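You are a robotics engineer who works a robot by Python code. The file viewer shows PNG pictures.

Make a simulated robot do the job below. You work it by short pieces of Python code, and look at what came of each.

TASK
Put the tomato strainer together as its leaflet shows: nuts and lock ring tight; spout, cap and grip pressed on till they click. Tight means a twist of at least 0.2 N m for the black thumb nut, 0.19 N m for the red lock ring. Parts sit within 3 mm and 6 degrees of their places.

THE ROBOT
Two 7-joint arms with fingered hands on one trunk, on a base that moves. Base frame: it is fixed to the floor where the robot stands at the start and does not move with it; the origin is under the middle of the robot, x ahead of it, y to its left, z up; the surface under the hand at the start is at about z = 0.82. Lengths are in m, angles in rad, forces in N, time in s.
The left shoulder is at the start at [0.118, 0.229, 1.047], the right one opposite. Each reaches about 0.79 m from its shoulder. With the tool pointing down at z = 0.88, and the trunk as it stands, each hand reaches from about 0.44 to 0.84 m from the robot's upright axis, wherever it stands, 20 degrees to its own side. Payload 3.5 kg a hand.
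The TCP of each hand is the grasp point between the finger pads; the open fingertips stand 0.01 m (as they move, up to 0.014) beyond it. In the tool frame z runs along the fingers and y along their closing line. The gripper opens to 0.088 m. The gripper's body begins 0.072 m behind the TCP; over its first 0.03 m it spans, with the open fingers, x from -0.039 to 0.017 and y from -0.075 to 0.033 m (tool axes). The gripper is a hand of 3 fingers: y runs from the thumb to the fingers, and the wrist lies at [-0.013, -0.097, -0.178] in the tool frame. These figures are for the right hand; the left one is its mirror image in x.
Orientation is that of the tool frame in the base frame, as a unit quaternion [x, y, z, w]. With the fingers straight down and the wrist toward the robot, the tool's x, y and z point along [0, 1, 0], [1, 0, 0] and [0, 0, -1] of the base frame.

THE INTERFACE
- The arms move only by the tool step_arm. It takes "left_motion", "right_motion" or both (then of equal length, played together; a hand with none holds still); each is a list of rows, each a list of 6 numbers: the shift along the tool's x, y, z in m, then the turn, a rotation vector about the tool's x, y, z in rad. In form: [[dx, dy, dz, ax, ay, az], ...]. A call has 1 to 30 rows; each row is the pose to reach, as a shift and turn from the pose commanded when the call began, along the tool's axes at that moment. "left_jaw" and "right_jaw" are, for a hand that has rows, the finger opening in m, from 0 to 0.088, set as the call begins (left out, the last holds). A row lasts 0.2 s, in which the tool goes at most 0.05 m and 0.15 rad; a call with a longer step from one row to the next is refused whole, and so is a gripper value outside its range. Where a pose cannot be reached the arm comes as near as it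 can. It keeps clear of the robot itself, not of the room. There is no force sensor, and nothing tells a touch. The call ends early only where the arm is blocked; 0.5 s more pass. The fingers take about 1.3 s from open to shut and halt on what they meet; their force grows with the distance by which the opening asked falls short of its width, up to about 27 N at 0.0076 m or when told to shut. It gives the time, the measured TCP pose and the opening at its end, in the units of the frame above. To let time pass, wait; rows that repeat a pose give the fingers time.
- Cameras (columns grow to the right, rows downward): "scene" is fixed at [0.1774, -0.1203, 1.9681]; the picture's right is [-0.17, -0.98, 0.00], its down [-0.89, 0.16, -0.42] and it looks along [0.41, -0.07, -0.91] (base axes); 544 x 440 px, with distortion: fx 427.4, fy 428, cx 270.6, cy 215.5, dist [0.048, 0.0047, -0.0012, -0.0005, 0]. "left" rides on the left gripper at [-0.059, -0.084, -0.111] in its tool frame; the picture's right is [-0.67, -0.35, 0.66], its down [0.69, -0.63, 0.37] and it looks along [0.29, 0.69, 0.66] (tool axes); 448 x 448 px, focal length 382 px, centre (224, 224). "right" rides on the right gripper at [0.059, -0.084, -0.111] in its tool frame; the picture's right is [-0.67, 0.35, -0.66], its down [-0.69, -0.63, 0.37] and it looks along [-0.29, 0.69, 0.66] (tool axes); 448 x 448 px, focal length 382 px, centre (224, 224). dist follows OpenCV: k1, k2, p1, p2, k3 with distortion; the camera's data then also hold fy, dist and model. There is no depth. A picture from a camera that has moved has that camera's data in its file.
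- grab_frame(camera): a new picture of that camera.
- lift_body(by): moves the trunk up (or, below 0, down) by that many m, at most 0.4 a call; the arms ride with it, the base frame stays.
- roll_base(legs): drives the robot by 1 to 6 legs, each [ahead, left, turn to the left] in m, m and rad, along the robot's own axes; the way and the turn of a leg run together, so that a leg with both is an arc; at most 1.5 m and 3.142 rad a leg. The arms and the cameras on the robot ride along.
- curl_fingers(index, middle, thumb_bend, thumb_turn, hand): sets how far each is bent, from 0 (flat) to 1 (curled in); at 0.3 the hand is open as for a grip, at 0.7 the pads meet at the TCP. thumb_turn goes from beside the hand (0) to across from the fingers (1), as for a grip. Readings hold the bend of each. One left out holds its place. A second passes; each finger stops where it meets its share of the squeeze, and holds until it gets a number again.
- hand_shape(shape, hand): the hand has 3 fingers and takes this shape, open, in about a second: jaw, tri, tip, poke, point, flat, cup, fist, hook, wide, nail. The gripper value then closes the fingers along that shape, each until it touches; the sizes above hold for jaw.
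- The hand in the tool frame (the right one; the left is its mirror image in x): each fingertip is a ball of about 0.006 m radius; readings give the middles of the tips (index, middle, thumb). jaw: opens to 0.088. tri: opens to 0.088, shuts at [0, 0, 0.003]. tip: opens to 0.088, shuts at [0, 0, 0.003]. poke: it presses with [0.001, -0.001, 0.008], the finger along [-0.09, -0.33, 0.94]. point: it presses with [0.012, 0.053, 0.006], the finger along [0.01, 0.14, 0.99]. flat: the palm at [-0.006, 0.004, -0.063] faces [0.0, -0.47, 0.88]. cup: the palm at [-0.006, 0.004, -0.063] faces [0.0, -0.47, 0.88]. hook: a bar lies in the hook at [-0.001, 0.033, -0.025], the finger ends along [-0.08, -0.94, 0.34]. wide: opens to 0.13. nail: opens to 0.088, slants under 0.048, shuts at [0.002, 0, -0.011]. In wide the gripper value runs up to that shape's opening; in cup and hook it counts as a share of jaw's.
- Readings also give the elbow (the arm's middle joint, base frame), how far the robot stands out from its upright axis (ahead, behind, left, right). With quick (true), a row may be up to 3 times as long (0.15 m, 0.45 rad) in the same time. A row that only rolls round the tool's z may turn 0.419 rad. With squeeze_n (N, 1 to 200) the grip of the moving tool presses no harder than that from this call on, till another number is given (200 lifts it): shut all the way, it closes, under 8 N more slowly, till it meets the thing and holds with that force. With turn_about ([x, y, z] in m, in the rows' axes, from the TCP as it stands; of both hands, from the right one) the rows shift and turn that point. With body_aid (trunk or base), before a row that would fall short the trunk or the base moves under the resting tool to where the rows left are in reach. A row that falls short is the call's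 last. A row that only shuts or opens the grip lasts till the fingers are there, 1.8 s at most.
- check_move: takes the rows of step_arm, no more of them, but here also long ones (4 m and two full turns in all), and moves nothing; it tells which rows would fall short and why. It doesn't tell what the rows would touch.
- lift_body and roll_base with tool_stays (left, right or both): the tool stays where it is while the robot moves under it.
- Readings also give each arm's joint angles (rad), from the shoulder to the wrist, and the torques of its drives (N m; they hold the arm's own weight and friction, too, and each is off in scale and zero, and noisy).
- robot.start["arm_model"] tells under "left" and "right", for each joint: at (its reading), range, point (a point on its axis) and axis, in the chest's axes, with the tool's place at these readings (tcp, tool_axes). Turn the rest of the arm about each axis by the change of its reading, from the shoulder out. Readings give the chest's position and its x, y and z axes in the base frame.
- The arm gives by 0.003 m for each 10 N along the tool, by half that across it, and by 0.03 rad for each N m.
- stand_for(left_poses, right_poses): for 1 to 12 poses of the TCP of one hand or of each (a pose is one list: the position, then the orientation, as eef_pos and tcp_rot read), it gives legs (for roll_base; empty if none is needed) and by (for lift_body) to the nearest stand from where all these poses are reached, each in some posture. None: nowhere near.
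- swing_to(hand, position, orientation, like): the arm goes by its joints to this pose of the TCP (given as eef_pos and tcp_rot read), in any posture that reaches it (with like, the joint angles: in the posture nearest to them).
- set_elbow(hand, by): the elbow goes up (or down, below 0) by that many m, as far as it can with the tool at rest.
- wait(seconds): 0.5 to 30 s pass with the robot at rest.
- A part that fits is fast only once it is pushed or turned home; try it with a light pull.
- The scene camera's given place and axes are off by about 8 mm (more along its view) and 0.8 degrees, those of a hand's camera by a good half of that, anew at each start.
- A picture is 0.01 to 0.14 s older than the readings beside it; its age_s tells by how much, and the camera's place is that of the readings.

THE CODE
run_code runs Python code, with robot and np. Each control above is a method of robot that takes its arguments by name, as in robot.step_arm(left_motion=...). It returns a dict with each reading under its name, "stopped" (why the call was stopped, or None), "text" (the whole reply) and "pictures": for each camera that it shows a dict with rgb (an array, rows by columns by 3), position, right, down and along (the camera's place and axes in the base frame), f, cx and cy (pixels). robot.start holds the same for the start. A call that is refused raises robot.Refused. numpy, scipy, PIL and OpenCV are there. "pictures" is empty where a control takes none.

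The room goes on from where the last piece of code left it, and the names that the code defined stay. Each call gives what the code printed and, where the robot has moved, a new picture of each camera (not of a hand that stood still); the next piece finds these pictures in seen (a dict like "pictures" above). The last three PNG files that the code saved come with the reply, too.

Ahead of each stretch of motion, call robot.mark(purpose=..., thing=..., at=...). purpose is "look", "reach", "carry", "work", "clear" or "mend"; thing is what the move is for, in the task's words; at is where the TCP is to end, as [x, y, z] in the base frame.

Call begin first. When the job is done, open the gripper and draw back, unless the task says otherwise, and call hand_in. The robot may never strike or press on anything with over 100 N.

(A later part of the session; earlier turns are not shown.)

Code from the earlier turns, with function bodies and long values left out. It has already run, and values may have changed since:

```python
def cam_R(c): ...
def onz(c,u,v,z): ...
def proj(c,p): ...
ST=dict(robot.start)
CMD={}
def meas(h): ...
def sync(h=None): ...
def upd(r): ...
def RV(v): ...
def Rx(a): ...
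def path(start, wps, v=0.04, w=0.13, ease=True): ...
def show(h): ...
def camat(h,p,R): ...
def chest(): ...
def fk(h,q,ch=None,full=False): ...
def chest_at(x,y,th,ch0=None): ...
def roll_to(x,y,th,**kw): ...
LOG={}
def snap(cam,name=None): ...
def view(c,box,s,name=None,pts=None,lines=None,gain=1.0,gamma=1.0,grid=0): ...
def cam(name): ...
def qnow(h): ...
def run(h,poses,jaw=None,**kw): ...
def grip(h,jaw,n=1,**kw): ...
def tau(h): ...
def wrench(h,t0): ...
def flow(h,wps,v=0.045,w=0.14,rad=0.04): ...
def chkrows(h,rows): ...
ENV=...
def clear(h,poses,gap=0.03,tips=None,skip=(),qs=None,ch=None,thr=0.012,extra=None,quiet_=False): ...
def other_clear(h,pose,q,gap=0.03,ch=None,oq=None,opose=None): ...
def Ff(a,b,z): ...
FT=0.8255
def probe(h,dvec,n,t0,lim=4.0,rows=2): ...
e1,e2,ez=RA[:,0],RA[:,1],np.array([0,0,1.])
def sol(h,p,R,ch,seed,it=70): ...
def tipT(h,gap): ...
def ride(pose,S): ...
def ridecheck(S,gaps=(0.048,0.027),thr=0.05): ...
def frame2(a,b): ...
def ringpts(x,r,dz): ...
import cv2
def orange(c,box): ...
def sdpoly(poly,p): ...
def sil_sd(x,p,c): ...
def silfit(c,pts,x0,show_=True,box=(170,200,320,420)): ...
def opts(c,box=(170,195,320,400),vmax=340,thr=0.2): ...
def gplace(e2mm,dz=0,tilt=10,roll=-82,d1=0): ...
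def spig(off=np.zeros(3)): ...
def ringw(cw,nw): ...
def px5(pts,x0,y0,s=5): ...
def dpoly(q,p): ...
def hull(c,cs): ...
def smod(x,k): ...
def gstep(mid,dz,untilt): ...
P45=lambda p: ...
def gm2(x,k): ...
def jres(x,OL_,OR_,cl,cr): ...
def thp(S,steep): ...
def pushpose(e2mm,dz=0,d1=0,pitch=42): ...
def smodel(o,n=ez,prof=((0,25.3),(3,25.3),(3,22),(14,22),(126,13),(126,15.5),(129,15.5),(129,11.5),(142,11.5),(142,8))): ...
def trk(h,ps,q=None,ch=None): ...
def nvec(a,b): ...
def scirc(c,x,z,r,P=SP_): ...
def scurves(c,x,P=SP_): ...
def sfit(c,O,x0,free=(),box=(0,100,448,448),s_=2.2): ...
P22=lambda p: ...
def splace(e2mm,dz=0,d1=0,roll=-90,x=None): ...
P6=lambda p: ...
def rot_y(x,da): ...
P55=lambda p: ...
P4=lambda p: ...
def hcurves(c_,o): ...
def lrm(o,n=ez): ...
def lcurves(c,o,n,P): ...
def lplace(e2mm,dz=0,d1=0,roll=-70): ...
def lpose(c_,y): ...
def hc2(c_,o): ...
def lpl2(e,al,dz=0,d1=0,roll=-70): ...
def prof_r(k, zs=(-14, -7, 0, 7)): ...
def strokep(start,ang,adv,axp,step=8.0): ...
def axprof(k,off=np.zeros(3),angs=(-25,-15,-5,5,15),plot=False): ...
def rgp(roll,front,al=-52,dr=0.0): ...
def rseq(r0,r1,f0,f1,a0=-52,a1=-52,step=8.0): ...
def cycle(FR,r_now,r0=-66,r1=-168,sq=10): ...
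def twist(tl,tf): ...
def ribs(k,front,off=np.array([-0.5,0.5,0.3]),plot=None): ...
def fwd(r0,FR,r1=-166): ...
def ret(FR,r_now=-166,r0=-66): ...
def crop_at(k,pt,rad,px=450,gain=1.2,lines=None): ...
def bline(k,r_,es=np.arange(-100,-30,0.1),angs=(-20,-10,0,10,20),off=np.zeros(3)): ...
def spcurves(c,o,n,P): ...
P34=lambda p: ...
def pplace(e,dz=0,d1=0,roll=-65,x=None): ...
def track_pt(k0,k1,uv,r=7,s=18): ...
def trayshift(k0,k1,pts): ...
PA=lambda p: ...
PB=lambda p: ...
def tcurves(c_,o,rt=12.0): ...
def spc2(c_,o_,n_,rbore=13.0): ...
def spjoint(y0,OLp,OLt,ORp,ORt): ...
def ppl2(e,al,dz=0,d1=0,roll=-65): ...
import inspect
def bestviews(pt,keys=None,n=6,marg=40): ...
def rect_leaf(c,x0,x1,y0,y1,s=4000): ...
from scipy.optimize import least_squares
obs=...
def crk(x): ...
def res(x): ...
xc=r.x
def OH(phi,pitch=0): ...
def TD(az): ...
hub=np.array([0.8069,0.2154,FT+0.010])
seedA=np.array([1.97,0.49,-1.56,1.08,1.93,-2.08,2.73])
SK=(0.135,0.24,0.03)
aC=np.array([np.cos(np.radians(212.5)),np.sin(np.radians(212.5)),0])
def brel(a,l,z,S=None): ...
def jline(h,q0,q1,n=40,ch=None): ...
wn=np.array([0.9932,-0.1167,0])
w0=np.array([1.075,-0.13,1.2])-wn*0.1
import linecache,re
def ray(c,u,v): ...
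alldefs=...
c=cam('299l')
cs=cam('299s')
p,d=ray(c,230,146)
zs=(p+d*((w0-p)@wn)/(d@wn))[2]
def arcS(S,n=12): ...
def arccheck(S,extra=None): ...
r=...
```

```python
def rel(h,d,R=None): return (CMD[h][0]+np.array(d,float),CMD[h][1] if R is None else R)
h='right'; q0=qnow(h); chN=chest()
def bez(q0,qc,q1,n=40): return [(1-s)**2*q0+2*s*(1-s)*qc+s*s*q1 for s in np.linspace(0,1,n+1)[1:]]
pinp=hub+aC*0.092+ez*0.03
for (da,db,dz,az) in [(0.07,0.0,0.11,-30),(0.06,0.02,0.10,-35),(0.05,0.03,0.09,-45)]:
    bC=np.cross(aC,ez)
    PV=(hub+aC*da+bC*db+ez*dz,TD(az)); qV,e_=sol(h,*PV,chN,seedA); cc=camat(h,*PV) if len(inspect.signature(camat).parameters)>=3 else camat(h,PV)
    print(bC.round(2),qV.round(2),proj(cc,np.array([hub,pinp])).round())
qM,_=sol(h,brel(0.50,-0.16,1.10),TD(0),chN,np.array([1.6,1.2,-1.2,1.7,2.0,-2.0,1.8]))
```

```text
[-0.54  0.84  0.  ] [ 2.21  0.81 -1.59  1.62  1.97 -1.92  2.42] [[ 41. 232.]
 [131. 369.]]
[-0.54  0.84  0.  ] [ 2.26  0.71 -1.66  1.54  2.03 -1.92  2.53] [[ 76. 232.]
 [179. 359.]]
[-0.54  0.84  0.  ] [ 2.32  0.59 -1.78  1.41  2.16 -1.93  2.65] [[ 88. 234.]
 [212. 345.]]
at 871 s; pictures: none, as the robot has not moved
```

```python
PV=(hub+aC*0.075+bC*0.035+ez*0.10,TD(-45)); qV,e_=sol(h,*PV,chN,seedA); print(qV.round(2),proj(camat(h,*PV),np.array([hub,pinp])).round())
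qc=np.array([1.9,1.45,-1.15,2.15,1.7,-1.6,1.3])
qs=bez(q0,qc,qV,40); ps=[fk(h,q) for q in qs]
d0=CMD[h][0]-fk(h,q0)[0]; print(d0)
ps[-1]=PV
rows=path(CMD[h],ps,0.045,0.14); print(len(rows)); q2=trk(h,rows); print(q2[::3].round(2))
print([p.round(2).tolist() for p,R in rows[::3]])
clear(h,rows,tips=tipT(h,0.045),qs=q2,thr=0.07); print(min(other_clear(h,rows[i],q2[i],0.045) for i in range(len(rows))))
```

```text
[ 2.4   0.64 -1.83  1.54  2.2  -1.9   2.7 ] [[ 62. 203.]
 [181. 309.]]
[-0.0016 -0.0057 -0.0017]
35
trk n 35 maxerr 0.0 min margin 0.23 max dq 0.19 end [ 2.36  0.65 -1.78  1.54  2.19 -1.96  2.73]
[[ 1.14  1.65 -1.2   2.29 -1.07 -0.67 -0.68]
 [ 1.15  1.6  -1.09  2.27 -0.74 -0.74 -0.53]
 [ 1.15  1.56 -0.99  2.25 -0.43 -0.82 -0.37]
 [ 1.16  1.5  -0.9   2.22 -0.12 -0.92 -0.2 ]
 [ 1.17  1.42 -0.82  2.19  0.19 -1.05 -0.03]
 [ 1.19  1.32 -0.73  2.14  0.48 -1.22  0.17]
 [ 1.23  1.21 -0.66  2.1   0.75 -1.44  0.42]
 [ 1.29  1.09 -0.62  2.04  1.02 -1.7   0.77]
 [ 1.41  0.99 -0.68  1.96  1.31 -1.96  1.23]
 [ 1.64  0.96 -0.9   1.87  1.65 -2.1   1.78]
 [ 1.97  0.88 -1.29  1.73  1.95 -2.09  2.3 ]
 [ 2.3   0.69 -1.7   1.56  2.17 -2.    2.7 ]]
[[0.68, 0.07, 0.99], [0.72, 0.05, 1.02], [0.75, 0.03, 1.03], [0.77, 0.01, 1.03], [0.79, -0.01, 1.02], [0.8, -0.0, 1.0], [0.8, 0.01, 0.98], [0.79, 0.04, 0.96], [0.77, 0.07, 0.94], [0.74, 0.12, 0.93], [0.72, 0.17, 0.93], [0.72, 0.2, 0.93]]
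clear: [(22.4, 'pusher', 17, 'thumbtip'), (54.2, 'crankpin', 31, 'indextip'), (54.5, 'tray', 0, 'wrist'), (58.0, 'table', 0, 'wrist'), (60.5, 'rimnear', 0, 'wrist'), (69.4, 'post01', 0, 'middle')]
(np.float64(0.095), 'fore', 'thumbtip')
at 871 s; pictures: none, as the robot has not moved
```

```python
ss=np.linspace(0,1,41)[1:]
ps2=[(p+np.array([-0.035,0.01,0.035])*np.sin(np.pi*s)+d0*(1-s)**3,R) for (p,R),s in zip(ps,ss)]
rows=path(CMD[h],ps2,0.045,0.145); print(len(rows)); q2=trk(h,rows)
o=clear(h,rows,tips=tipT(h,0.045),qs=q2,thr=0.07); oc=min(other_clear(h,rows[i],q2[i],0.045) for i in range(len(rows))); print(oc)
if o[0][0]>45 and oc[0]>0.05:
    robot.mark(purpose='reach',thing='crank',at=hub.tolist())
    r=run(h,rows,0.044); show(h); print(ST['right_elbow'],ST['right_fingertips'],ST['chest position']); c=snap('right','300r'); snap('scene','300s'); view(c,(0,0,448,448),2,'a.png',gain=1.2,grid=40)
```

```text
33
trk n 33 maxerr 0.0 min margin 0.21 max dq 0.18 end [ 2.37  0.65 -1.8   1.54  2.2  -1.93  2.72]
clear: [(55.2, 'tray', 0, 'wrist'), (58.7, 'table', 0, 'wrist'), (60.2, 'rimnear', 0, 'wrist'), (60.6, 'pusher', 16, 'indextip'), (62.5, 'crankpin', 31, 'indextip')]
(np.float64(0.091), 'fore', 'thumbtip')
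right t 878.7 pos [0.7254 0.2047 0.9372] err [0.5598 0.0788 1.7   ] rot err [-0.062  -0.1497 -0.0776] gap 0.0436 
   q [2.168, 0.674, -1.497, 1.55, 2.187, -2.278, 2.901] tau [10.79, 5.68, 4.97, -0.89, -0.53, -0.29, 0.0]
[0.5486, -0.0043, 1.1306] [[-0.0006, 0.0278, 0.0033], [-0.0071, -0.004, -0.0396], [-0.0006, -0.029, 0.0014]] [0.2005, 0.2476, 1.0217]
at 879 s; pictures: scene, right, a.png
```

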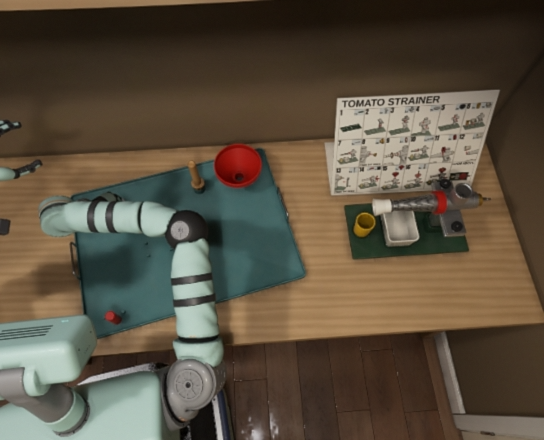

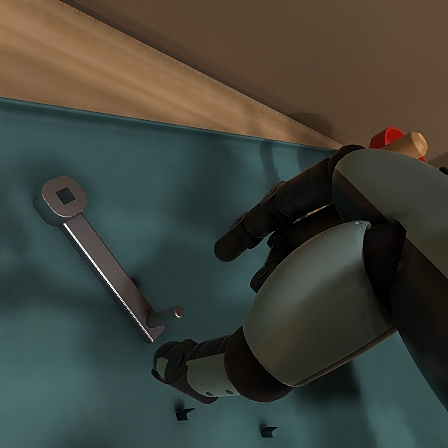

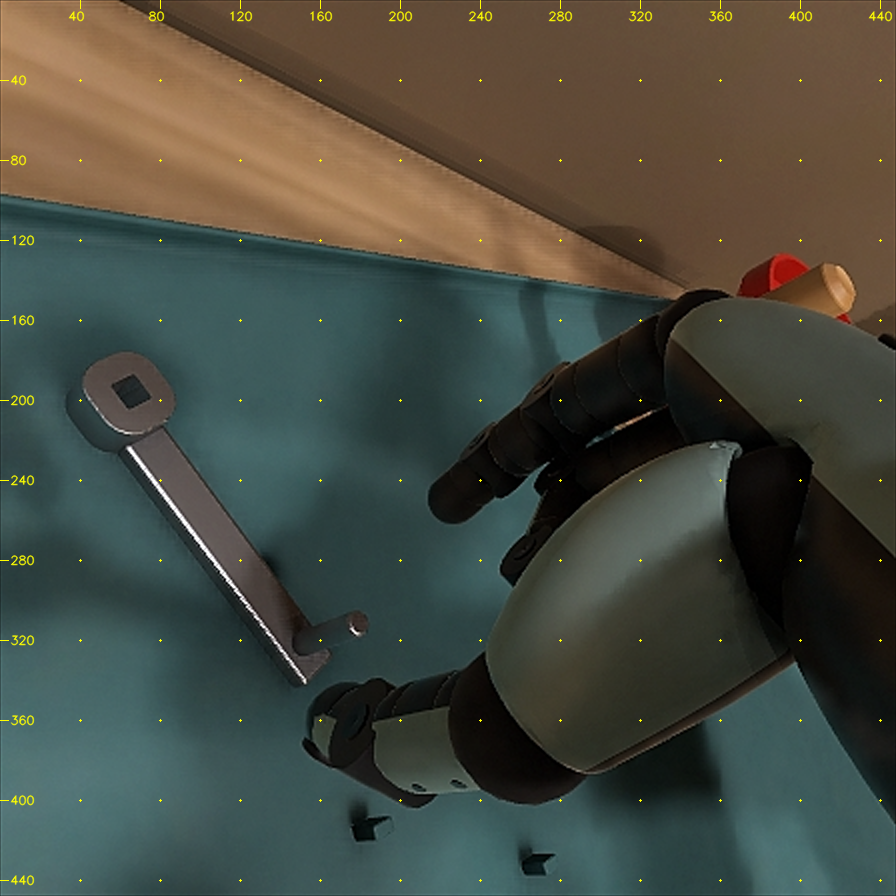

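```python
c=cam('300r')
view(c,(25,165,105,245),12,'a.png',gain=1.8,grid=10); view(c,(120,280,200,360),12,'b.png',gain=1.8,grid=10)
```

```text
at 879 s; pictures: a.png, b.png
```

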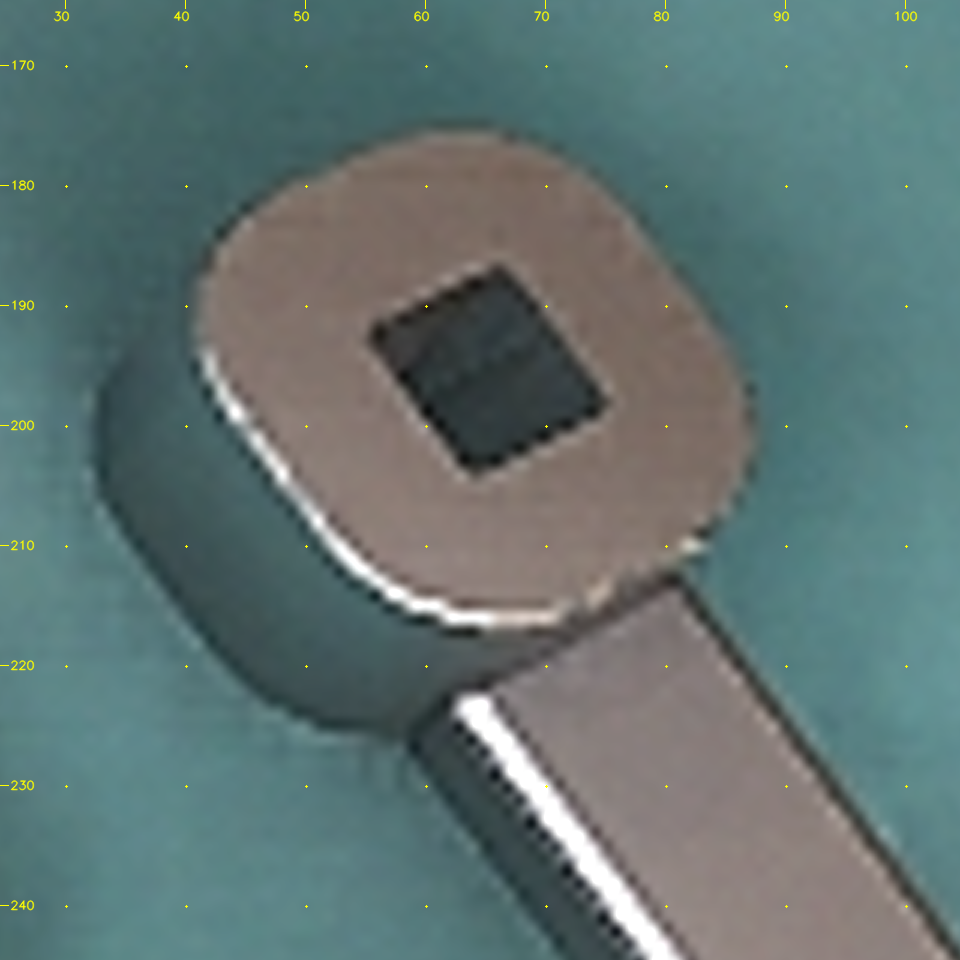

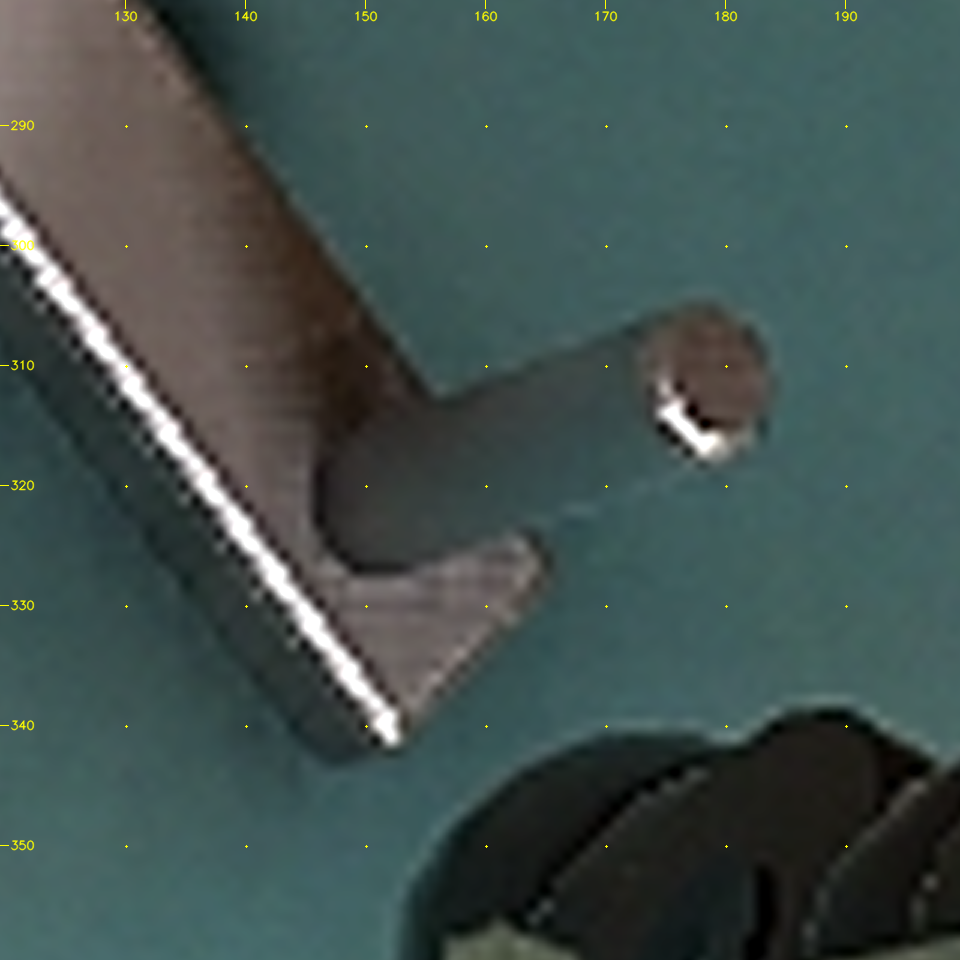

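```python
def rsq(hs,rc,n=10):
    o=[]
    for k,(sx,sy) in enumerate([(1,1),(-1,1),(-1,-1),(1,-1)]):
        t=np.radians(np.linspace(0,90,n)+90*k); o.append(np.c_[sx*(hs-rc)+rc*np.cos(t),sy*(hs-rc)+rc*np.sin(t)])
    o=np.vstack(o); return np.vstack([o,o[:1]])
KN=['hs','rc','H','hh','w','t','Le','L','rp','Hp']
def kparts(D):
    d=dict(zip(KN,D)); r_=rsq(d['hs'],d['rc']); z=lambda P,u:np.c_[P,np.full(len(P),u)]
    sq=np.array([[1,1],[-1,1],[-1,-1],[1,-1],[1,1]])*d['hh']
    ar=np.array([[d['hs']-1,d['w']],[d['Le'],d['w']],[d['Le'],-d['w']],[d['hs']-1,-d['w']]])
    t=np.linspace(0,2*np.pi,25); pc=np.c_[d['L']+d['rp']*np.cos(t),d['rp']*np.sin(t)]
    return dict(top=z(r_,d['H']),bot=z(r_,0),holeT=z(sq,d['H']),holeB=z(sq,0),armT=z(ar,d['t']),armB=z(ar,0),pinT=z(pc,d['Hp']),pinB=z(pc,d['t']))
def kworld(D,o,R): return {k:o+v@R.T*1e-3 for k,v in kparts(D).items()}
def Rk(az): a=np.array([np.cos(az),np.sin(az),0]); return np.c_[a,np.cross(ez,a),ez]
A12=lambda p:px5(p,25,165,12); B12=lambda p:px5(p,120,280,12)
hole=A12([(365,335),(498,262),(612,405),(473,477)])
topo=A12([(460,128),(300,180),(215,255),(193,320),(212,385),(325,555),(430,622),(540,630),(700,545),(755,440),(730,355),(640,225),(560,150)])
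boto=A12([(92,430),(105,510),(200,650),(300,725),(390,742)])
armo=np.vstack([A12([(680,578),(955,950),(410,742),(560,945)]),B12([(160,5),(445,395),(5,385),(300,740),(480,655)])])
pino=B12([(445,398),(640,320),(400,573),(690,480),(313,490),(345,555),(772,385),(710,303)])
def kres(x):
    D=x[3:13]; W=kworld(D,np.r_[x[:2],FT],Rk(x[2])); c=cam('300r'); o=[]
    hp=proj(c,W['holeT'][:4]); o.append(np.concatenate([(hp[np.argmin(np.linalg.norm(hp-p,axis=1))]-p) for p in hole]))
    o.append(dpoly(proj(c,W['top']),topo)); o.append(dpoly(hull(c,[W['top'],W['bot']]),boto)); o.append(dpoly(hull(c,[W['armT'],W['armB']]),armo))
    o.append(dpoly(hull(c,[W['pinT'],W['pinB']]),pino)); o.append((proj(c,W['pinT'][:-1].mean(0))-B12([(708,380)])).ravel())
    o.append((proj(c,W['armT'][1:3]).mean(0)-B12([(552,565),(395,748)]).mean(0)).ravel())
    d=dict(zip(KN,D*1e-3)); xx=np.r_[x[13:16],d['H'],d['L'],d['Hp'],d['Le'],d['w'],d['t']]
    o.append(0.3*np.concatenate([(proj(LOG[k],crk(xx))-px5(p,oo[0],oo[1],6)).ravel() for k,(oo,p) in obs.items()]))
    return np.concatenate(o)
r=least_squares(kres,np.r_[hub[:2],np.radians(212.5),[13,9,18,4.5,8,8,101,92,4,40],xc[:3]],x_scale=np.r_[1e-3,1e-3,1e-2,np.ones(10),1e-3,1e-3,1e-2])
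print(r.x[:2],np.degrees(r.x[2]),dict(zip(KN,r.x[3:13].round(2))),r.fun.std(),np.abs(r.fun).max()); xk=r.x; DK=xk[3:13].copy()
W=kworld(DK,np.r_[xk[:2],FT],Rk(xk[2])); view(cam('300r'),(20,160,200,360),5,'a.png',gain=1.6,lines=[proj(cam('300r'),v) for v in W.values()])
print('scene',onz(cam('298s'),(241+.5)/2-.5,(403+.5)/2-.5,FT+DK[2]*1e-3))
```

```text
[0.8109 0.2143] 211.01058205557908 {'hs': np.float64(12.85), 'rc': np.float64(10.07), 'H': np.float64(15.83), 'hh': np.float64(4.38), 'w': np.float64(7.61), 't': np.float64(7.16), 'Le': np.float64(105.06), 'L': np.float64(94.95), 'rp': np.float64(3.86), 'Hp': np.float64(38.77)} 0.4194251024342316 1.5933343758014125
scene [0.811  0.2144 0.8413]
at 879 s; pictures: a.png
```

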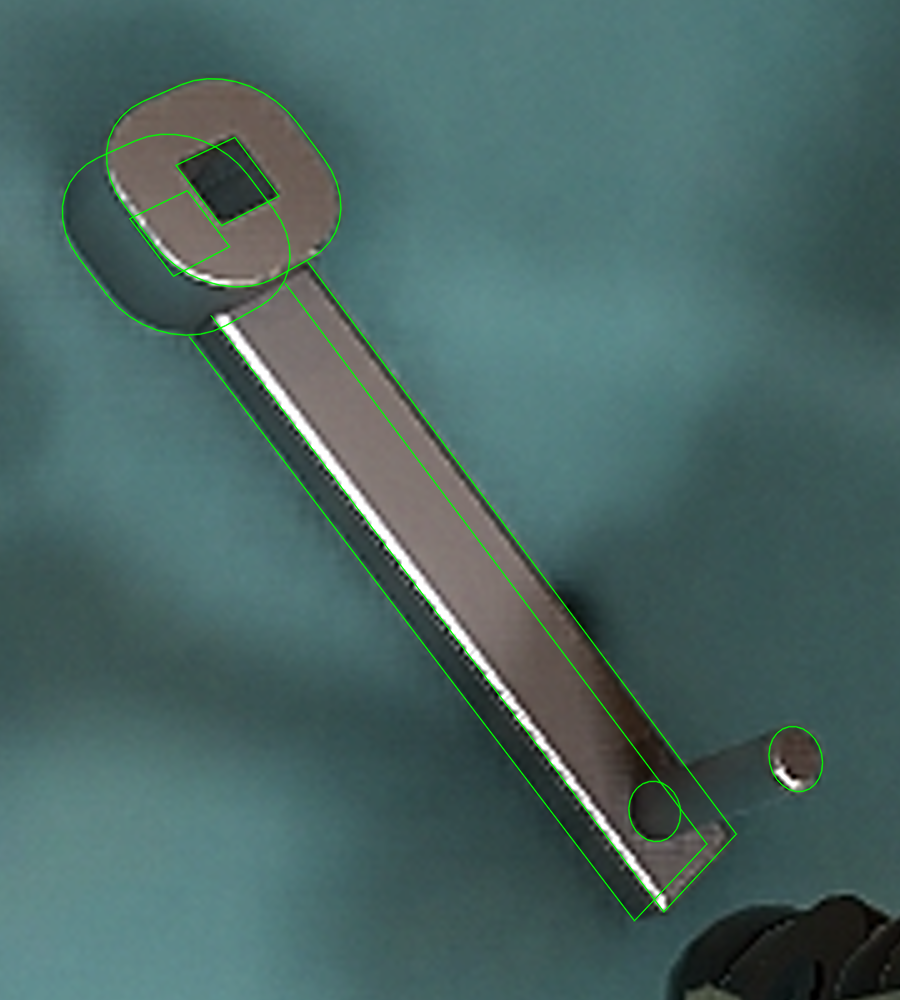

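```python
hub=np.r_[xk[:2],FT+0.0085]; azC=np.degrees(xk[2]); aC=Rk(xk[2])[:,0]; AZK=azC-270
RK=TD(AZK)@Rx(-3.3); tmid=np.array([0,0,0.0029]); print(RK@np.array([0,1,0.059]))
PK=(hub-RK@tmid,RK); PRE=(PK[0]+ez*0.028,RK)
rows=flow(h,[(PRE[0]+ez*0.025+aC*0.008,RK),PRE],v=0.035,w=0.1,rad=0.025); q2=trk(h,rows+[PK]); print(q2.round(2))
clear(h,rows,tips=tipT(h,0.044),qs=q2[:-1],thr=0.04); print(chkrows(h,rows+[PK]))
```

```text
[ 0.5161 -0.8586 -0.0013]
trk n 6 maxerr 0.0 min margin 0.18 max dq 0.20 end [ 2.08  0.3  -1.79  0.88  2.06 -1.98  2.69]
[[ 2.24  0.63 -1.64  1.47  2.17 -2.13  2.82]
 [ 2.25  0.54 -1.74  1.3   2.17 -2.06  2.77]
 [ 2.22  0.44 -1.79  1.1   2.17 -2.04  2.73]
 [ 2.16  0.34 -1.8   0.92  2.14 -2.03  2.69]
 [ 2.13  0.32 -1.79  0.88  2.11 -2.01  2.68]
 [ 2.08  0.3  -1.79  0.88  2.06 -1.98  2.69]]
clear: [(15.5, 'crankhub', 4, 'thumbtip'), (22.4, 'holder', 4, 'thumbtip'), (26.7, 'crank', 4, 'thumbtip'), (29.3, 'tray', 4, 'thumbtip'), (32.8, 'table', 4, 'thumbtip')]
right 6 rows: every row is in reach
True
at 879 s; pictures: scene
```

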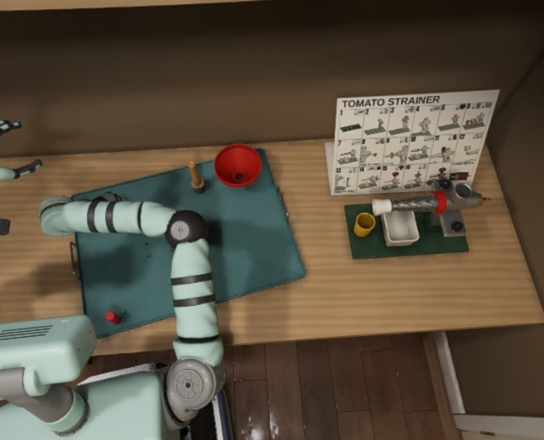

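```python
clear(h,[PK],tips=tipT(h,0.044),qs=[q2[-1]],thr=0.04)
r=run(h,rows); show(h); print(ST['right_elbow'],ST['right_fingertips']); c=snap('right','301r')
W=kworld(DK,np.r_[xk[:2],FT],Rk(xk[2])); view(c,(90,200,290,400),5,'a.png',gain=1.8,lines=[proj(c,v) for v in W.values()],grid=20)
```

```text
clear: [(1.3, 'tray', 0, 'thumbtip'), (4.8, 'table', 0, 'thumbtip'), (5.7, 'crankhub', 0, 'thumbtip'), (12.0, 'crank', 0, 'thumbtip'), (13.6, 'holder', 0, 'thumbtip')]
right t 880.8 pos [0.8125 0.2144 0.8651] err [ 1.7172 -0.0569  0.2048] rot err [ 0.0961 -0.0169 -0.2673] gap 0.0436 
   q [2.059, 0.342, -1.621, 0.895, 2.011, -2.135, 2.737] tau [12.86, 6.28, 3.19, -1.12, -0.43, -0.38, 0.02]
[0.5577, 0.0802, 1.0753] [[-0.0006, 0.0278, 0.0033], [-0.0071, -0.004, -0.0396], [-0.0006, -0.029, 0.0014]]
at 881 s; pictures: scene, right, a.png
```

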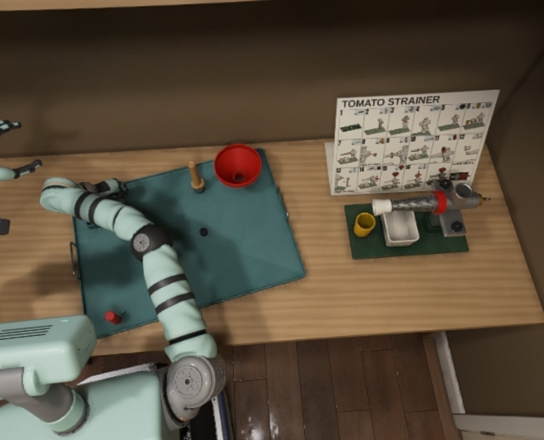

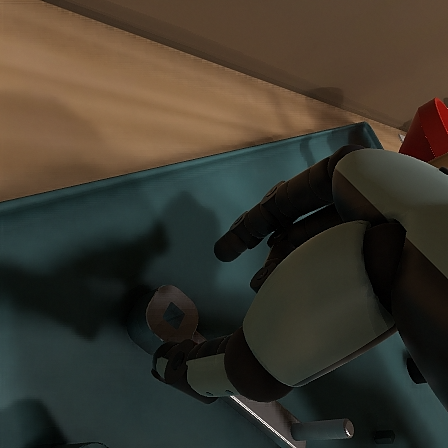

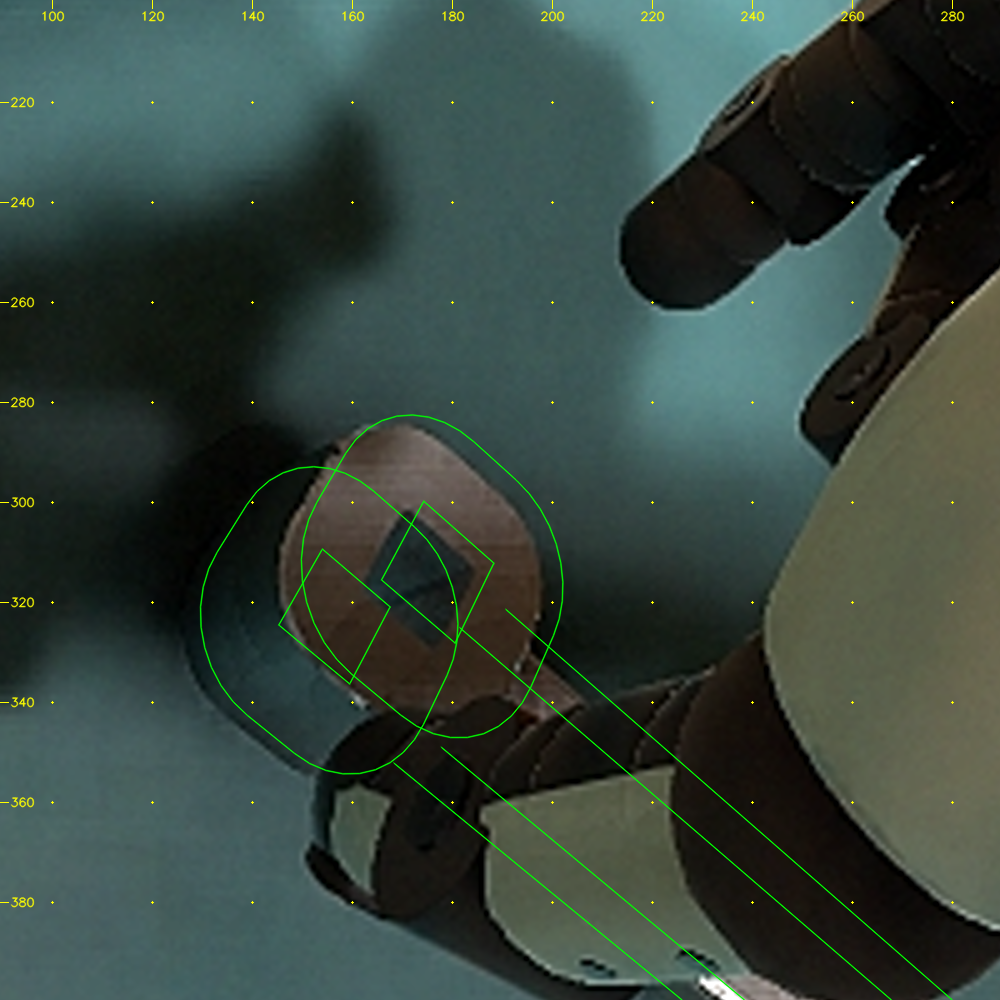

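```python
c=cam('301r')
view(c,(120,275,210,365),10,'a.png',gain=2.5,gamma=0.8,grid=10); view(c,(270,395,370,448),10,'b.png',gain=2,grid=10)
```

```text
at 881 s; pictures: a.png, b.png
```

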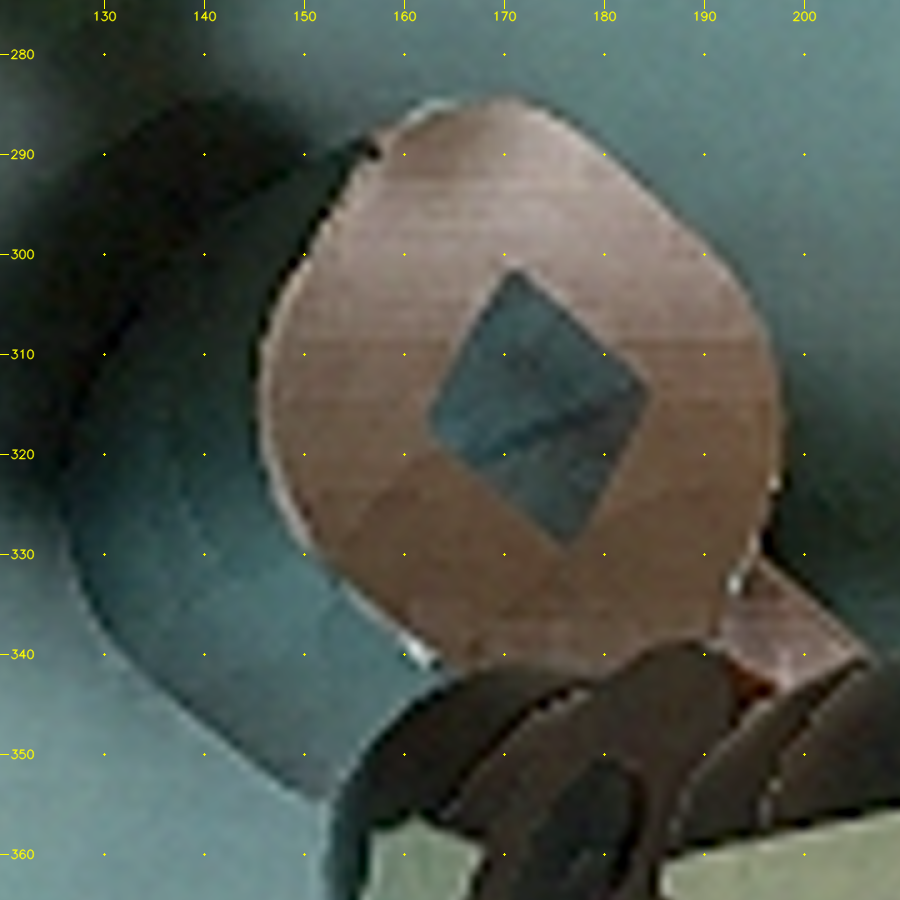

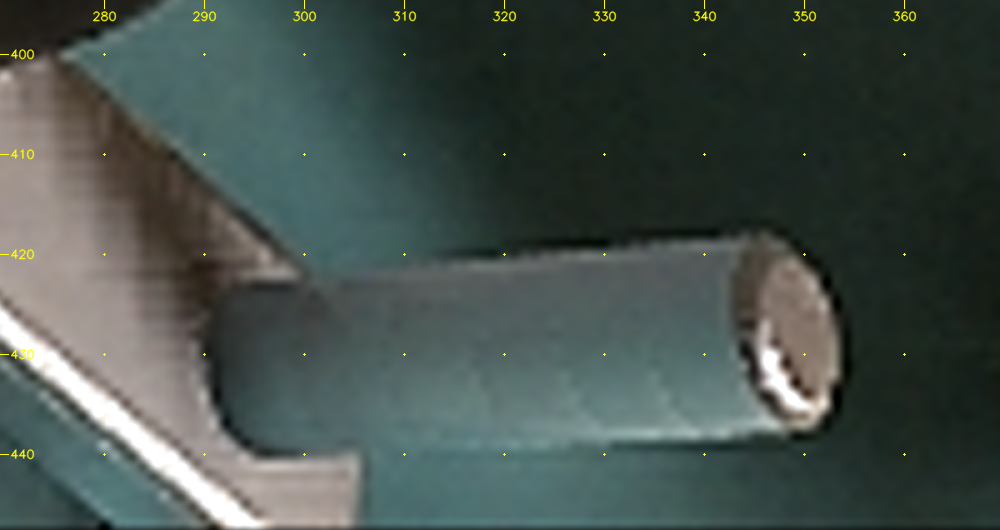

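```python
A10=lambda p:px5(p,120,275,10); B10=lambda p:px5(p,270,395,10)
O2=dict(hole=A10([(515,268),(652,393),(570,548),(425,420)]),top=A10([(495,96),(600,150),(735,280),(783,420),(760,540),(400,118),(300,270),(257,400),(300,535),(400,640)]),
 bot=A10([(62,490),(100,625),(200,725),(310,800)]),arm=np.vstack([A10([(770,560),(865,652)]),B10([(80,68),(295,272),(5,410),(130,525)])]),
 pin=B10([(260,281),(730,236),(280,457),(770,436),(205,365)]),pinc=B10([(785,332)]))
O1=dict(hole=hole,top=topo,bot=boto,arm=armo,pin=pino,pinc=B12([(708,380)]))
def kerr(c,W,O):
    o=[]
    for nm,key in (('hole','holeT'),('holeB','holeB')):
        if nm in O: hp=proj(c,W[key][:4]); o.append(np.concatenate([(hp[np.argmin(np.linalg.norm(hp-p,axis=1))]-p) for p in O[nm]]))
    if 'top' in O: o.append(dpoly(proj(c,W['top']),O['top']))
    if 'inner' in O: o.append(dpoly(proj(c,W['bot']),O['inner']))
    if 'bot' in O: o.append(dpoly(hull(c,[W['top'],W['bot']]),O['bot']))
    if 'arm' in O: o.append(dpoly(hull(c,[W['armT'],W['armB']]),O['arm']))
    if 'pin' in O: o.append(dpoly(hull(c,[W['pinT'],W['pinB']]),O['pin']))
    if 'pinc' in O: o.append((proj(c,W['pinT'][:-1].mean(0))-O['pinc']).ravel())
    return np.concatenate(o)
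def kres2(x):
    D=x[8:18]
    return np.r_[kerr(cam('300r'),kworld(D,x[:3],Rk(x[3])),O1),kerr(cam('301r'),kworld(D,x[4:7],Rk(x[7])),O2),(x[2]-FT)*500,(x[6]-FT)*500,(x[:3]-x[4:7])*300,(x[3]-x[7])*100,(D[6]-D[7]-10)*0.5]
r=least_squares(kres2,np.r_[xk[:2],FT,xk[2],xk[:2],FT,xk[2],DK],x_scale=np.r_[[1e-3]*3,1e-2,[1e-3]*3,1e-2,np.ones(10)])
print(r.x[:3],np.degrees(r.x[3]),r.x[4:7],np.degrees(r.x[7]),{k:round(float(v),2) for k,v in zip(KN,r.x[8:])},r.fun.std(),np.abs(r.fun).max())
DK=r.x[8:].copy(); pm,Rm=cam('301r')['tool']
hub_t=Rm.T@(r.x[4:7]+ez*0.0085-pm); a_t=Rm.T@Rk(r.x[7])[:,0]; print('hub in tool',hub_t*1e3,a_t)
hub_c=CMD[h][0]+CMD[h][1]@hub_t; a_c=CMD[h][1]@a_t; print(hub_c,(hub_c-hub)*1e3,np.degrees(np.arctan2(a_c[1],a_c[0]))%360)
```

```text
[0.8107 0.2145 0.8258] 210.67496975160316 [0.8103 0.2145 0.8249] 210.6038621863593 {'hs': 12.62, 'rc': 9.25, 'H': 15.74, 'hh': 4.34, 'w': 6.7, 't': 8.52, 'Le': 104.57, 'L': 94.64, 'rp': 4.0, 'Hp': 39.38} 0.470068255011712 2.237846640986983
hub in tool [-1.8786 -2.985  31.5628] [-1.     -0.0024 -0.0012]
[0.8086 0.2145 0.8332] [-2.2954  0.1722 -0.7871] 210.87111431854885
at 881 s; pictures: none, as the robot has not moved
```

```python
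hubp=hub_c+ez*0.0005; PK=(hubp-RK@tmid,RK)
robot.mark(purpose='reach',thing='crank',at=PK[0].tolist())
r=run(h,path(CMD[h],[(PK[0]+ez*0.008,RK),PK],0.012,0.1)); t0=tau(h); show(h)
r=grip(h,0.0,squeeze_n=7); print(wrench(h,t0).round(2))
c=snap('right','302r'); pm,Rm=c['tool']
W=kworld(DK,pm+Rm@(CMD[h][1].T@(hub_c-ez*0.0085-CMD[h][0])),Rk(np.radians(210.7))); view(c,(120,200,320,400),5,'a.png',gain=2.2,gamma=0.8,lines=[proj(c,v) for v in W.values()],grid=20)
```

```text
right t 882.1 pos [0.8096 0.2137 0.8379] err [ 1.1125 -0.9291  1.292 ] rot err [ 0.0961 -0.0169 -0.2673] gap 0.0438 
   q [2.016, 0.332, -1.634, 0.911, 1.967, -2.093, 2.749] tau [12.0, 5.61, 3.19, -0.99, -0.5, -0.24, -0.01]
right t 883.8 pos [0.8097 0.2137 0.8377] err [ 1.2125 -0.9291  1.092 ] rot err [ 0.0961 -0.0169 -0.2673] gap 0.0196 
   q [2.016, 0.332, -1.634, 0.911, 1.967, -2.093, 2.749] tau [12.24, 5.9, 2.83, -1.18, -0.47, -0.39, 0.05]
tips [[0.001, 0.0143, 0.0028], [-0.0077, -0.0032, -0.0442], [0.0, -0.0196, 0.0028]] bend [0.62, 0.96, 0.59, 1.0]
[ 0.8   0.78 -0.42  0.02  0.01  0.11]
at 884 s; pictures: scene, right, a.png
```

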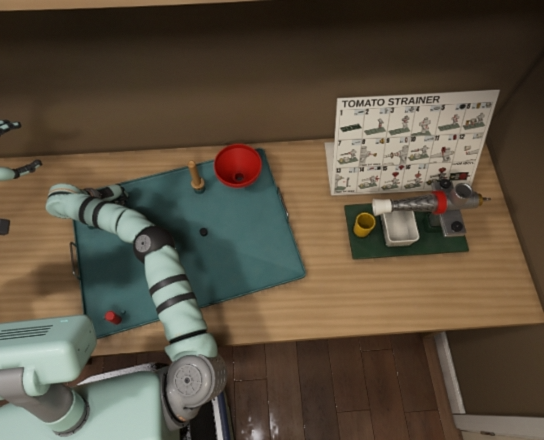

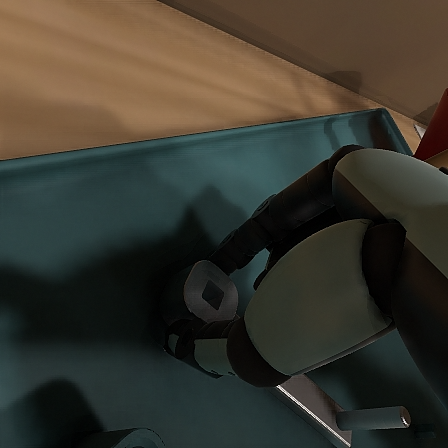

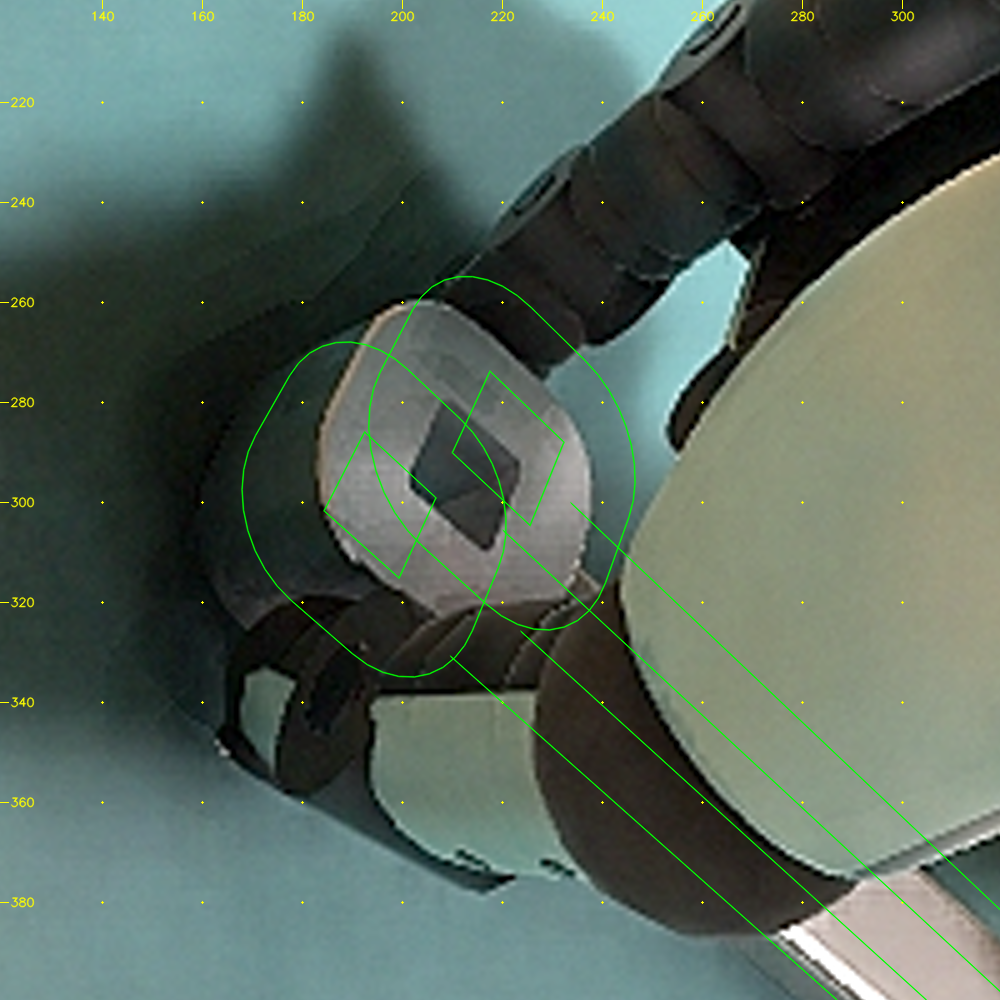

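```python
c=cam('302r'); view(c,(320,385,430,448),9,'a.png',gain=1.8,grid=10)
```

```text
at 884 s; pictures: a.png
```

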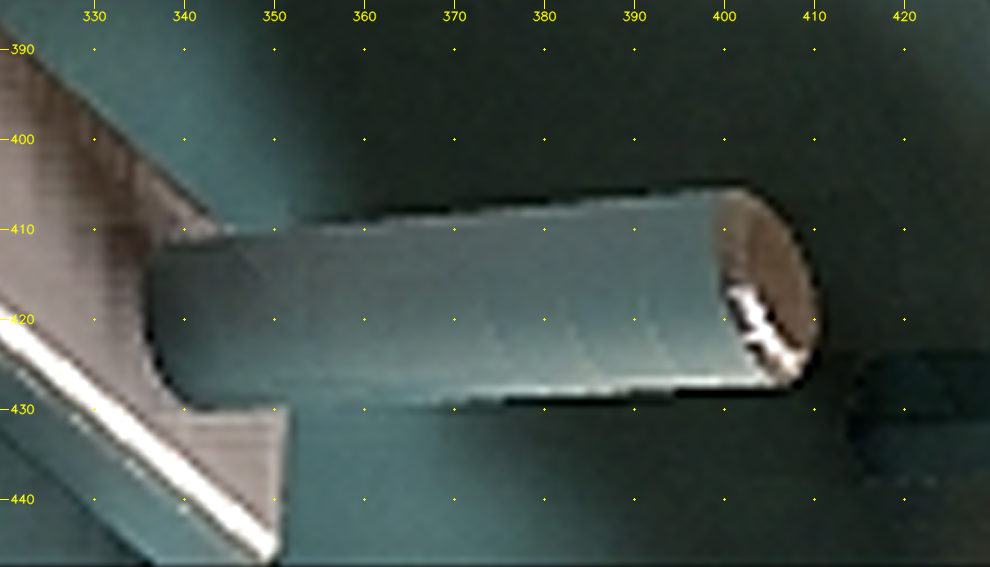

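```python
A5=lambda p:px5(p,120,200,5); B9=lambda p:px5(p,320,385,9)
O3=dict(hole=A5([(447,400),(521,465),(490,550),(408,485)]),top=A5([(420,298),(480,330),(570,415),(591,490),(580,560),(360,340),(317,460),(345,545)]),bot=A5([(197,520),(225,610),(260,385)]),
 arm=B9([(30,55),(215,225),(20,455),(145,560)]),pin=B9([(240,229),(700,192),(210,410),(760,388),(143,305)]),pinc=B9([(768,287)]))
ct=camat(h,np.zeros(3),np.eye(3))
def kfit(O,o0,R0,prior=None,c=None):
    c=c or ct
    def f(x):
        e=kerr(c,kworld(DK,o0+x[:3]*1e-3,RV(np.radians(x[3:]))@R0),O)
        return e if prior is None else np.r_[e,prior(o0+x[:3]*1e-3,RV(np.radians(x[3:]))@R0)]
    r=least_squares(f,np.zeros(6)); C=np.linalg.inv(r.jac.T@r.jac)*0.4**2
    print('rms %.2f'%r.fun.std(),'sd',np.sqrt(np.diag(C)).round(2)); return o0+r.x[:3]*1e-3,RV(np.radians(r.x[3:]))@R0
R0=np.c_[[-1,0,0],[0,1,0],[0,0,-1]]*1.0
o,R=kfit(O3,np.array([0,-0.002,0.012]),R0); tp=np.array(ST['right_fingertips'])
print(o*1e3,R.round(3)); print('tips in crank frame',((tp[[0,2]]-o)@R*1e3).round(1))
up_t=CMD[h][1].T@ez
o,R=kfit(O3,o,R,prior=lambda o,R:np.r_[(R[:,2]-up_t)*200]); print(o*1e3,R.round(3)); print('tips in crank frame',((tp[[0,2]]-o)@R*1e3).round(1))
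```

```text
rms 0.50 sd [0.22 0.3  0.37 0.23 0.17 0.13]
[ 0.6077 -2.6895 11.2369] [[-1.     0.027 -0.004]
 [ 0.027  0.999  0.047]
 [ 0.005  0.047 -0.999]]
tips in crank frame [[  0.   16.6   9.2]
 [  0.1 -17.3   7.6]]
rms 0.51 sd [0.15 0.2  0.25 0.1  0.1  0.09]
[ 0.5362 -2.7356 11.3244] [[-1.     0.026 -0.001]
 [ 0.026  0.998  0.055]
 [ 0.003  0.055 -0.998]]
tips in crank frame [[ -0.   16.5   9.5]
 [  0.1 -17.3   7.6]]
at 884 s; pictures: none, as the robot has not moved
```

```python
aC=Rk(np.radians(210.7))[:,0]; P0=CMD[h][0].copy()
def karc(th): t=np.radians(th); return P0+aC*(0.1046*(1-np.cos(t))+0.0085*np.sin(t))+ez*(0.1046*np.sin(t)+0.0085*(np.cos(t)-1))
wps=[(karc(t),RK) for t in np.linspace(5,55,11)]
rows=path(CMD[h],wps,0.014,0.1); q2=trk(h,rows)
robot.mark(purpose='carry',thing='crank',at=Ff(0,-68,36).tolist())
r=run(h,rows); show(h); print(ST['right_elbow'],ST['right_fingertips']); c=snap('right','303r'); cs=snap('scene','303s')
view(c,(0,0,448,448),2,'a.png',gain=1.6,gamma=0.8,grid=40)
```

```text
trk n 9 maxerr 0.0 min margin 0.20 max dq 0.06 end [ 2.36  0.51 -1.94  1.28  2.3  -1.97  2.8 ]
right t 886.1 pos [0.7652 0.1879 0.9188] err [ 1.0523 -0.4021  0.1332] rot err [ 0.0961 -0.0169 -0.2673] gap 0.019 
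   q [2.215, 0.555, -1.707, 1.285, 2.227, -2.199, 2.93] tau [12.24, 6.91, 3.73, -1.48, -0.43, -0.57, 0.1]
[0.5439, 0.0297, 1.1405] [[-0.0003, 0.0141, 0.0031], [-0.0071, -0.0019, -0.0495], [0.0, -0.0196, 0.0028]]
at 886 s; pictures: scene, right, a.png
```

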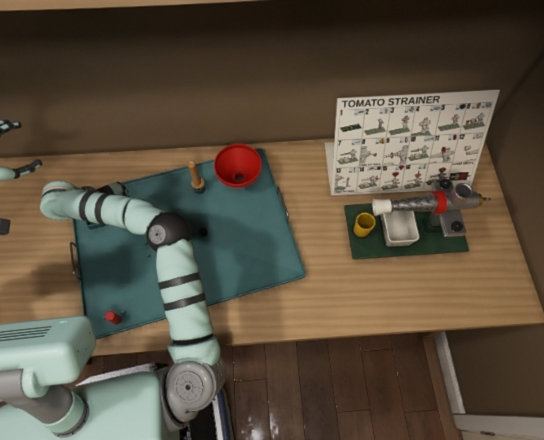

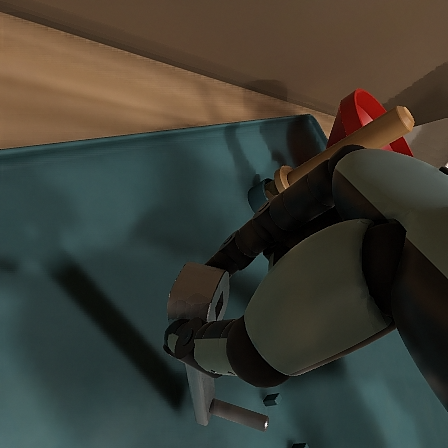

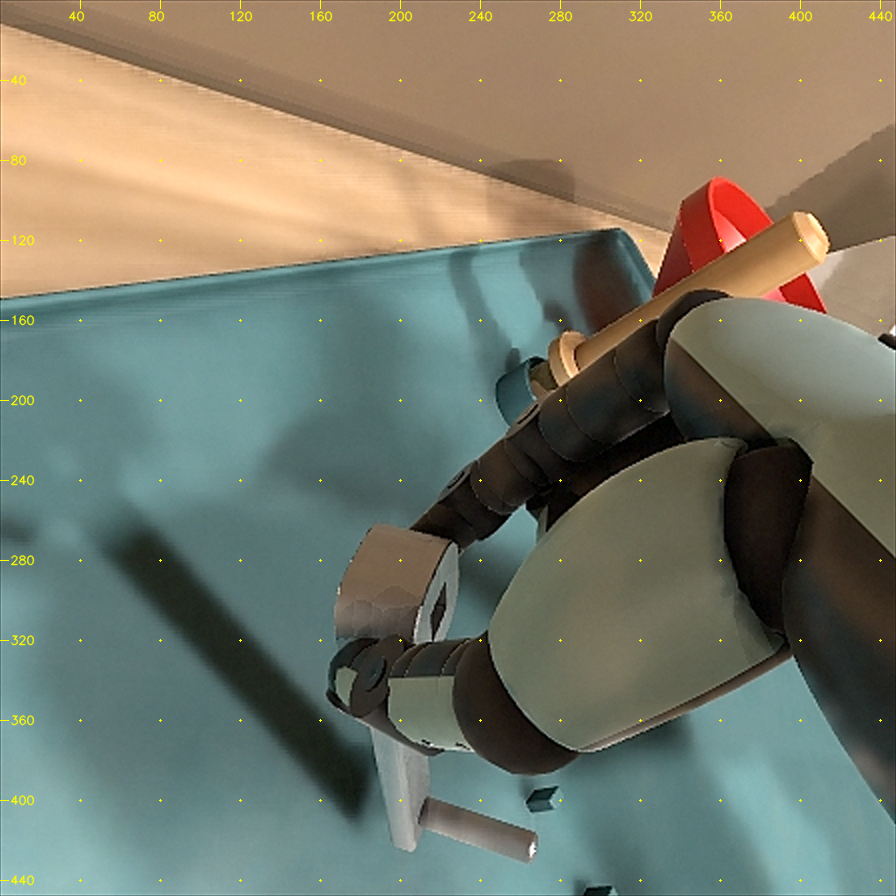

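```python
c=cam('303r'); view(c,(155,250,245,340),10,'a.png',gain=2.0,gamma=0.8,grid=10); view(c,(175,355,285,440),9,'b.png',gain=1.6,gamma=0.8,grid=10)
```

```text
at 886 s; pictures: a.png, b.png
```

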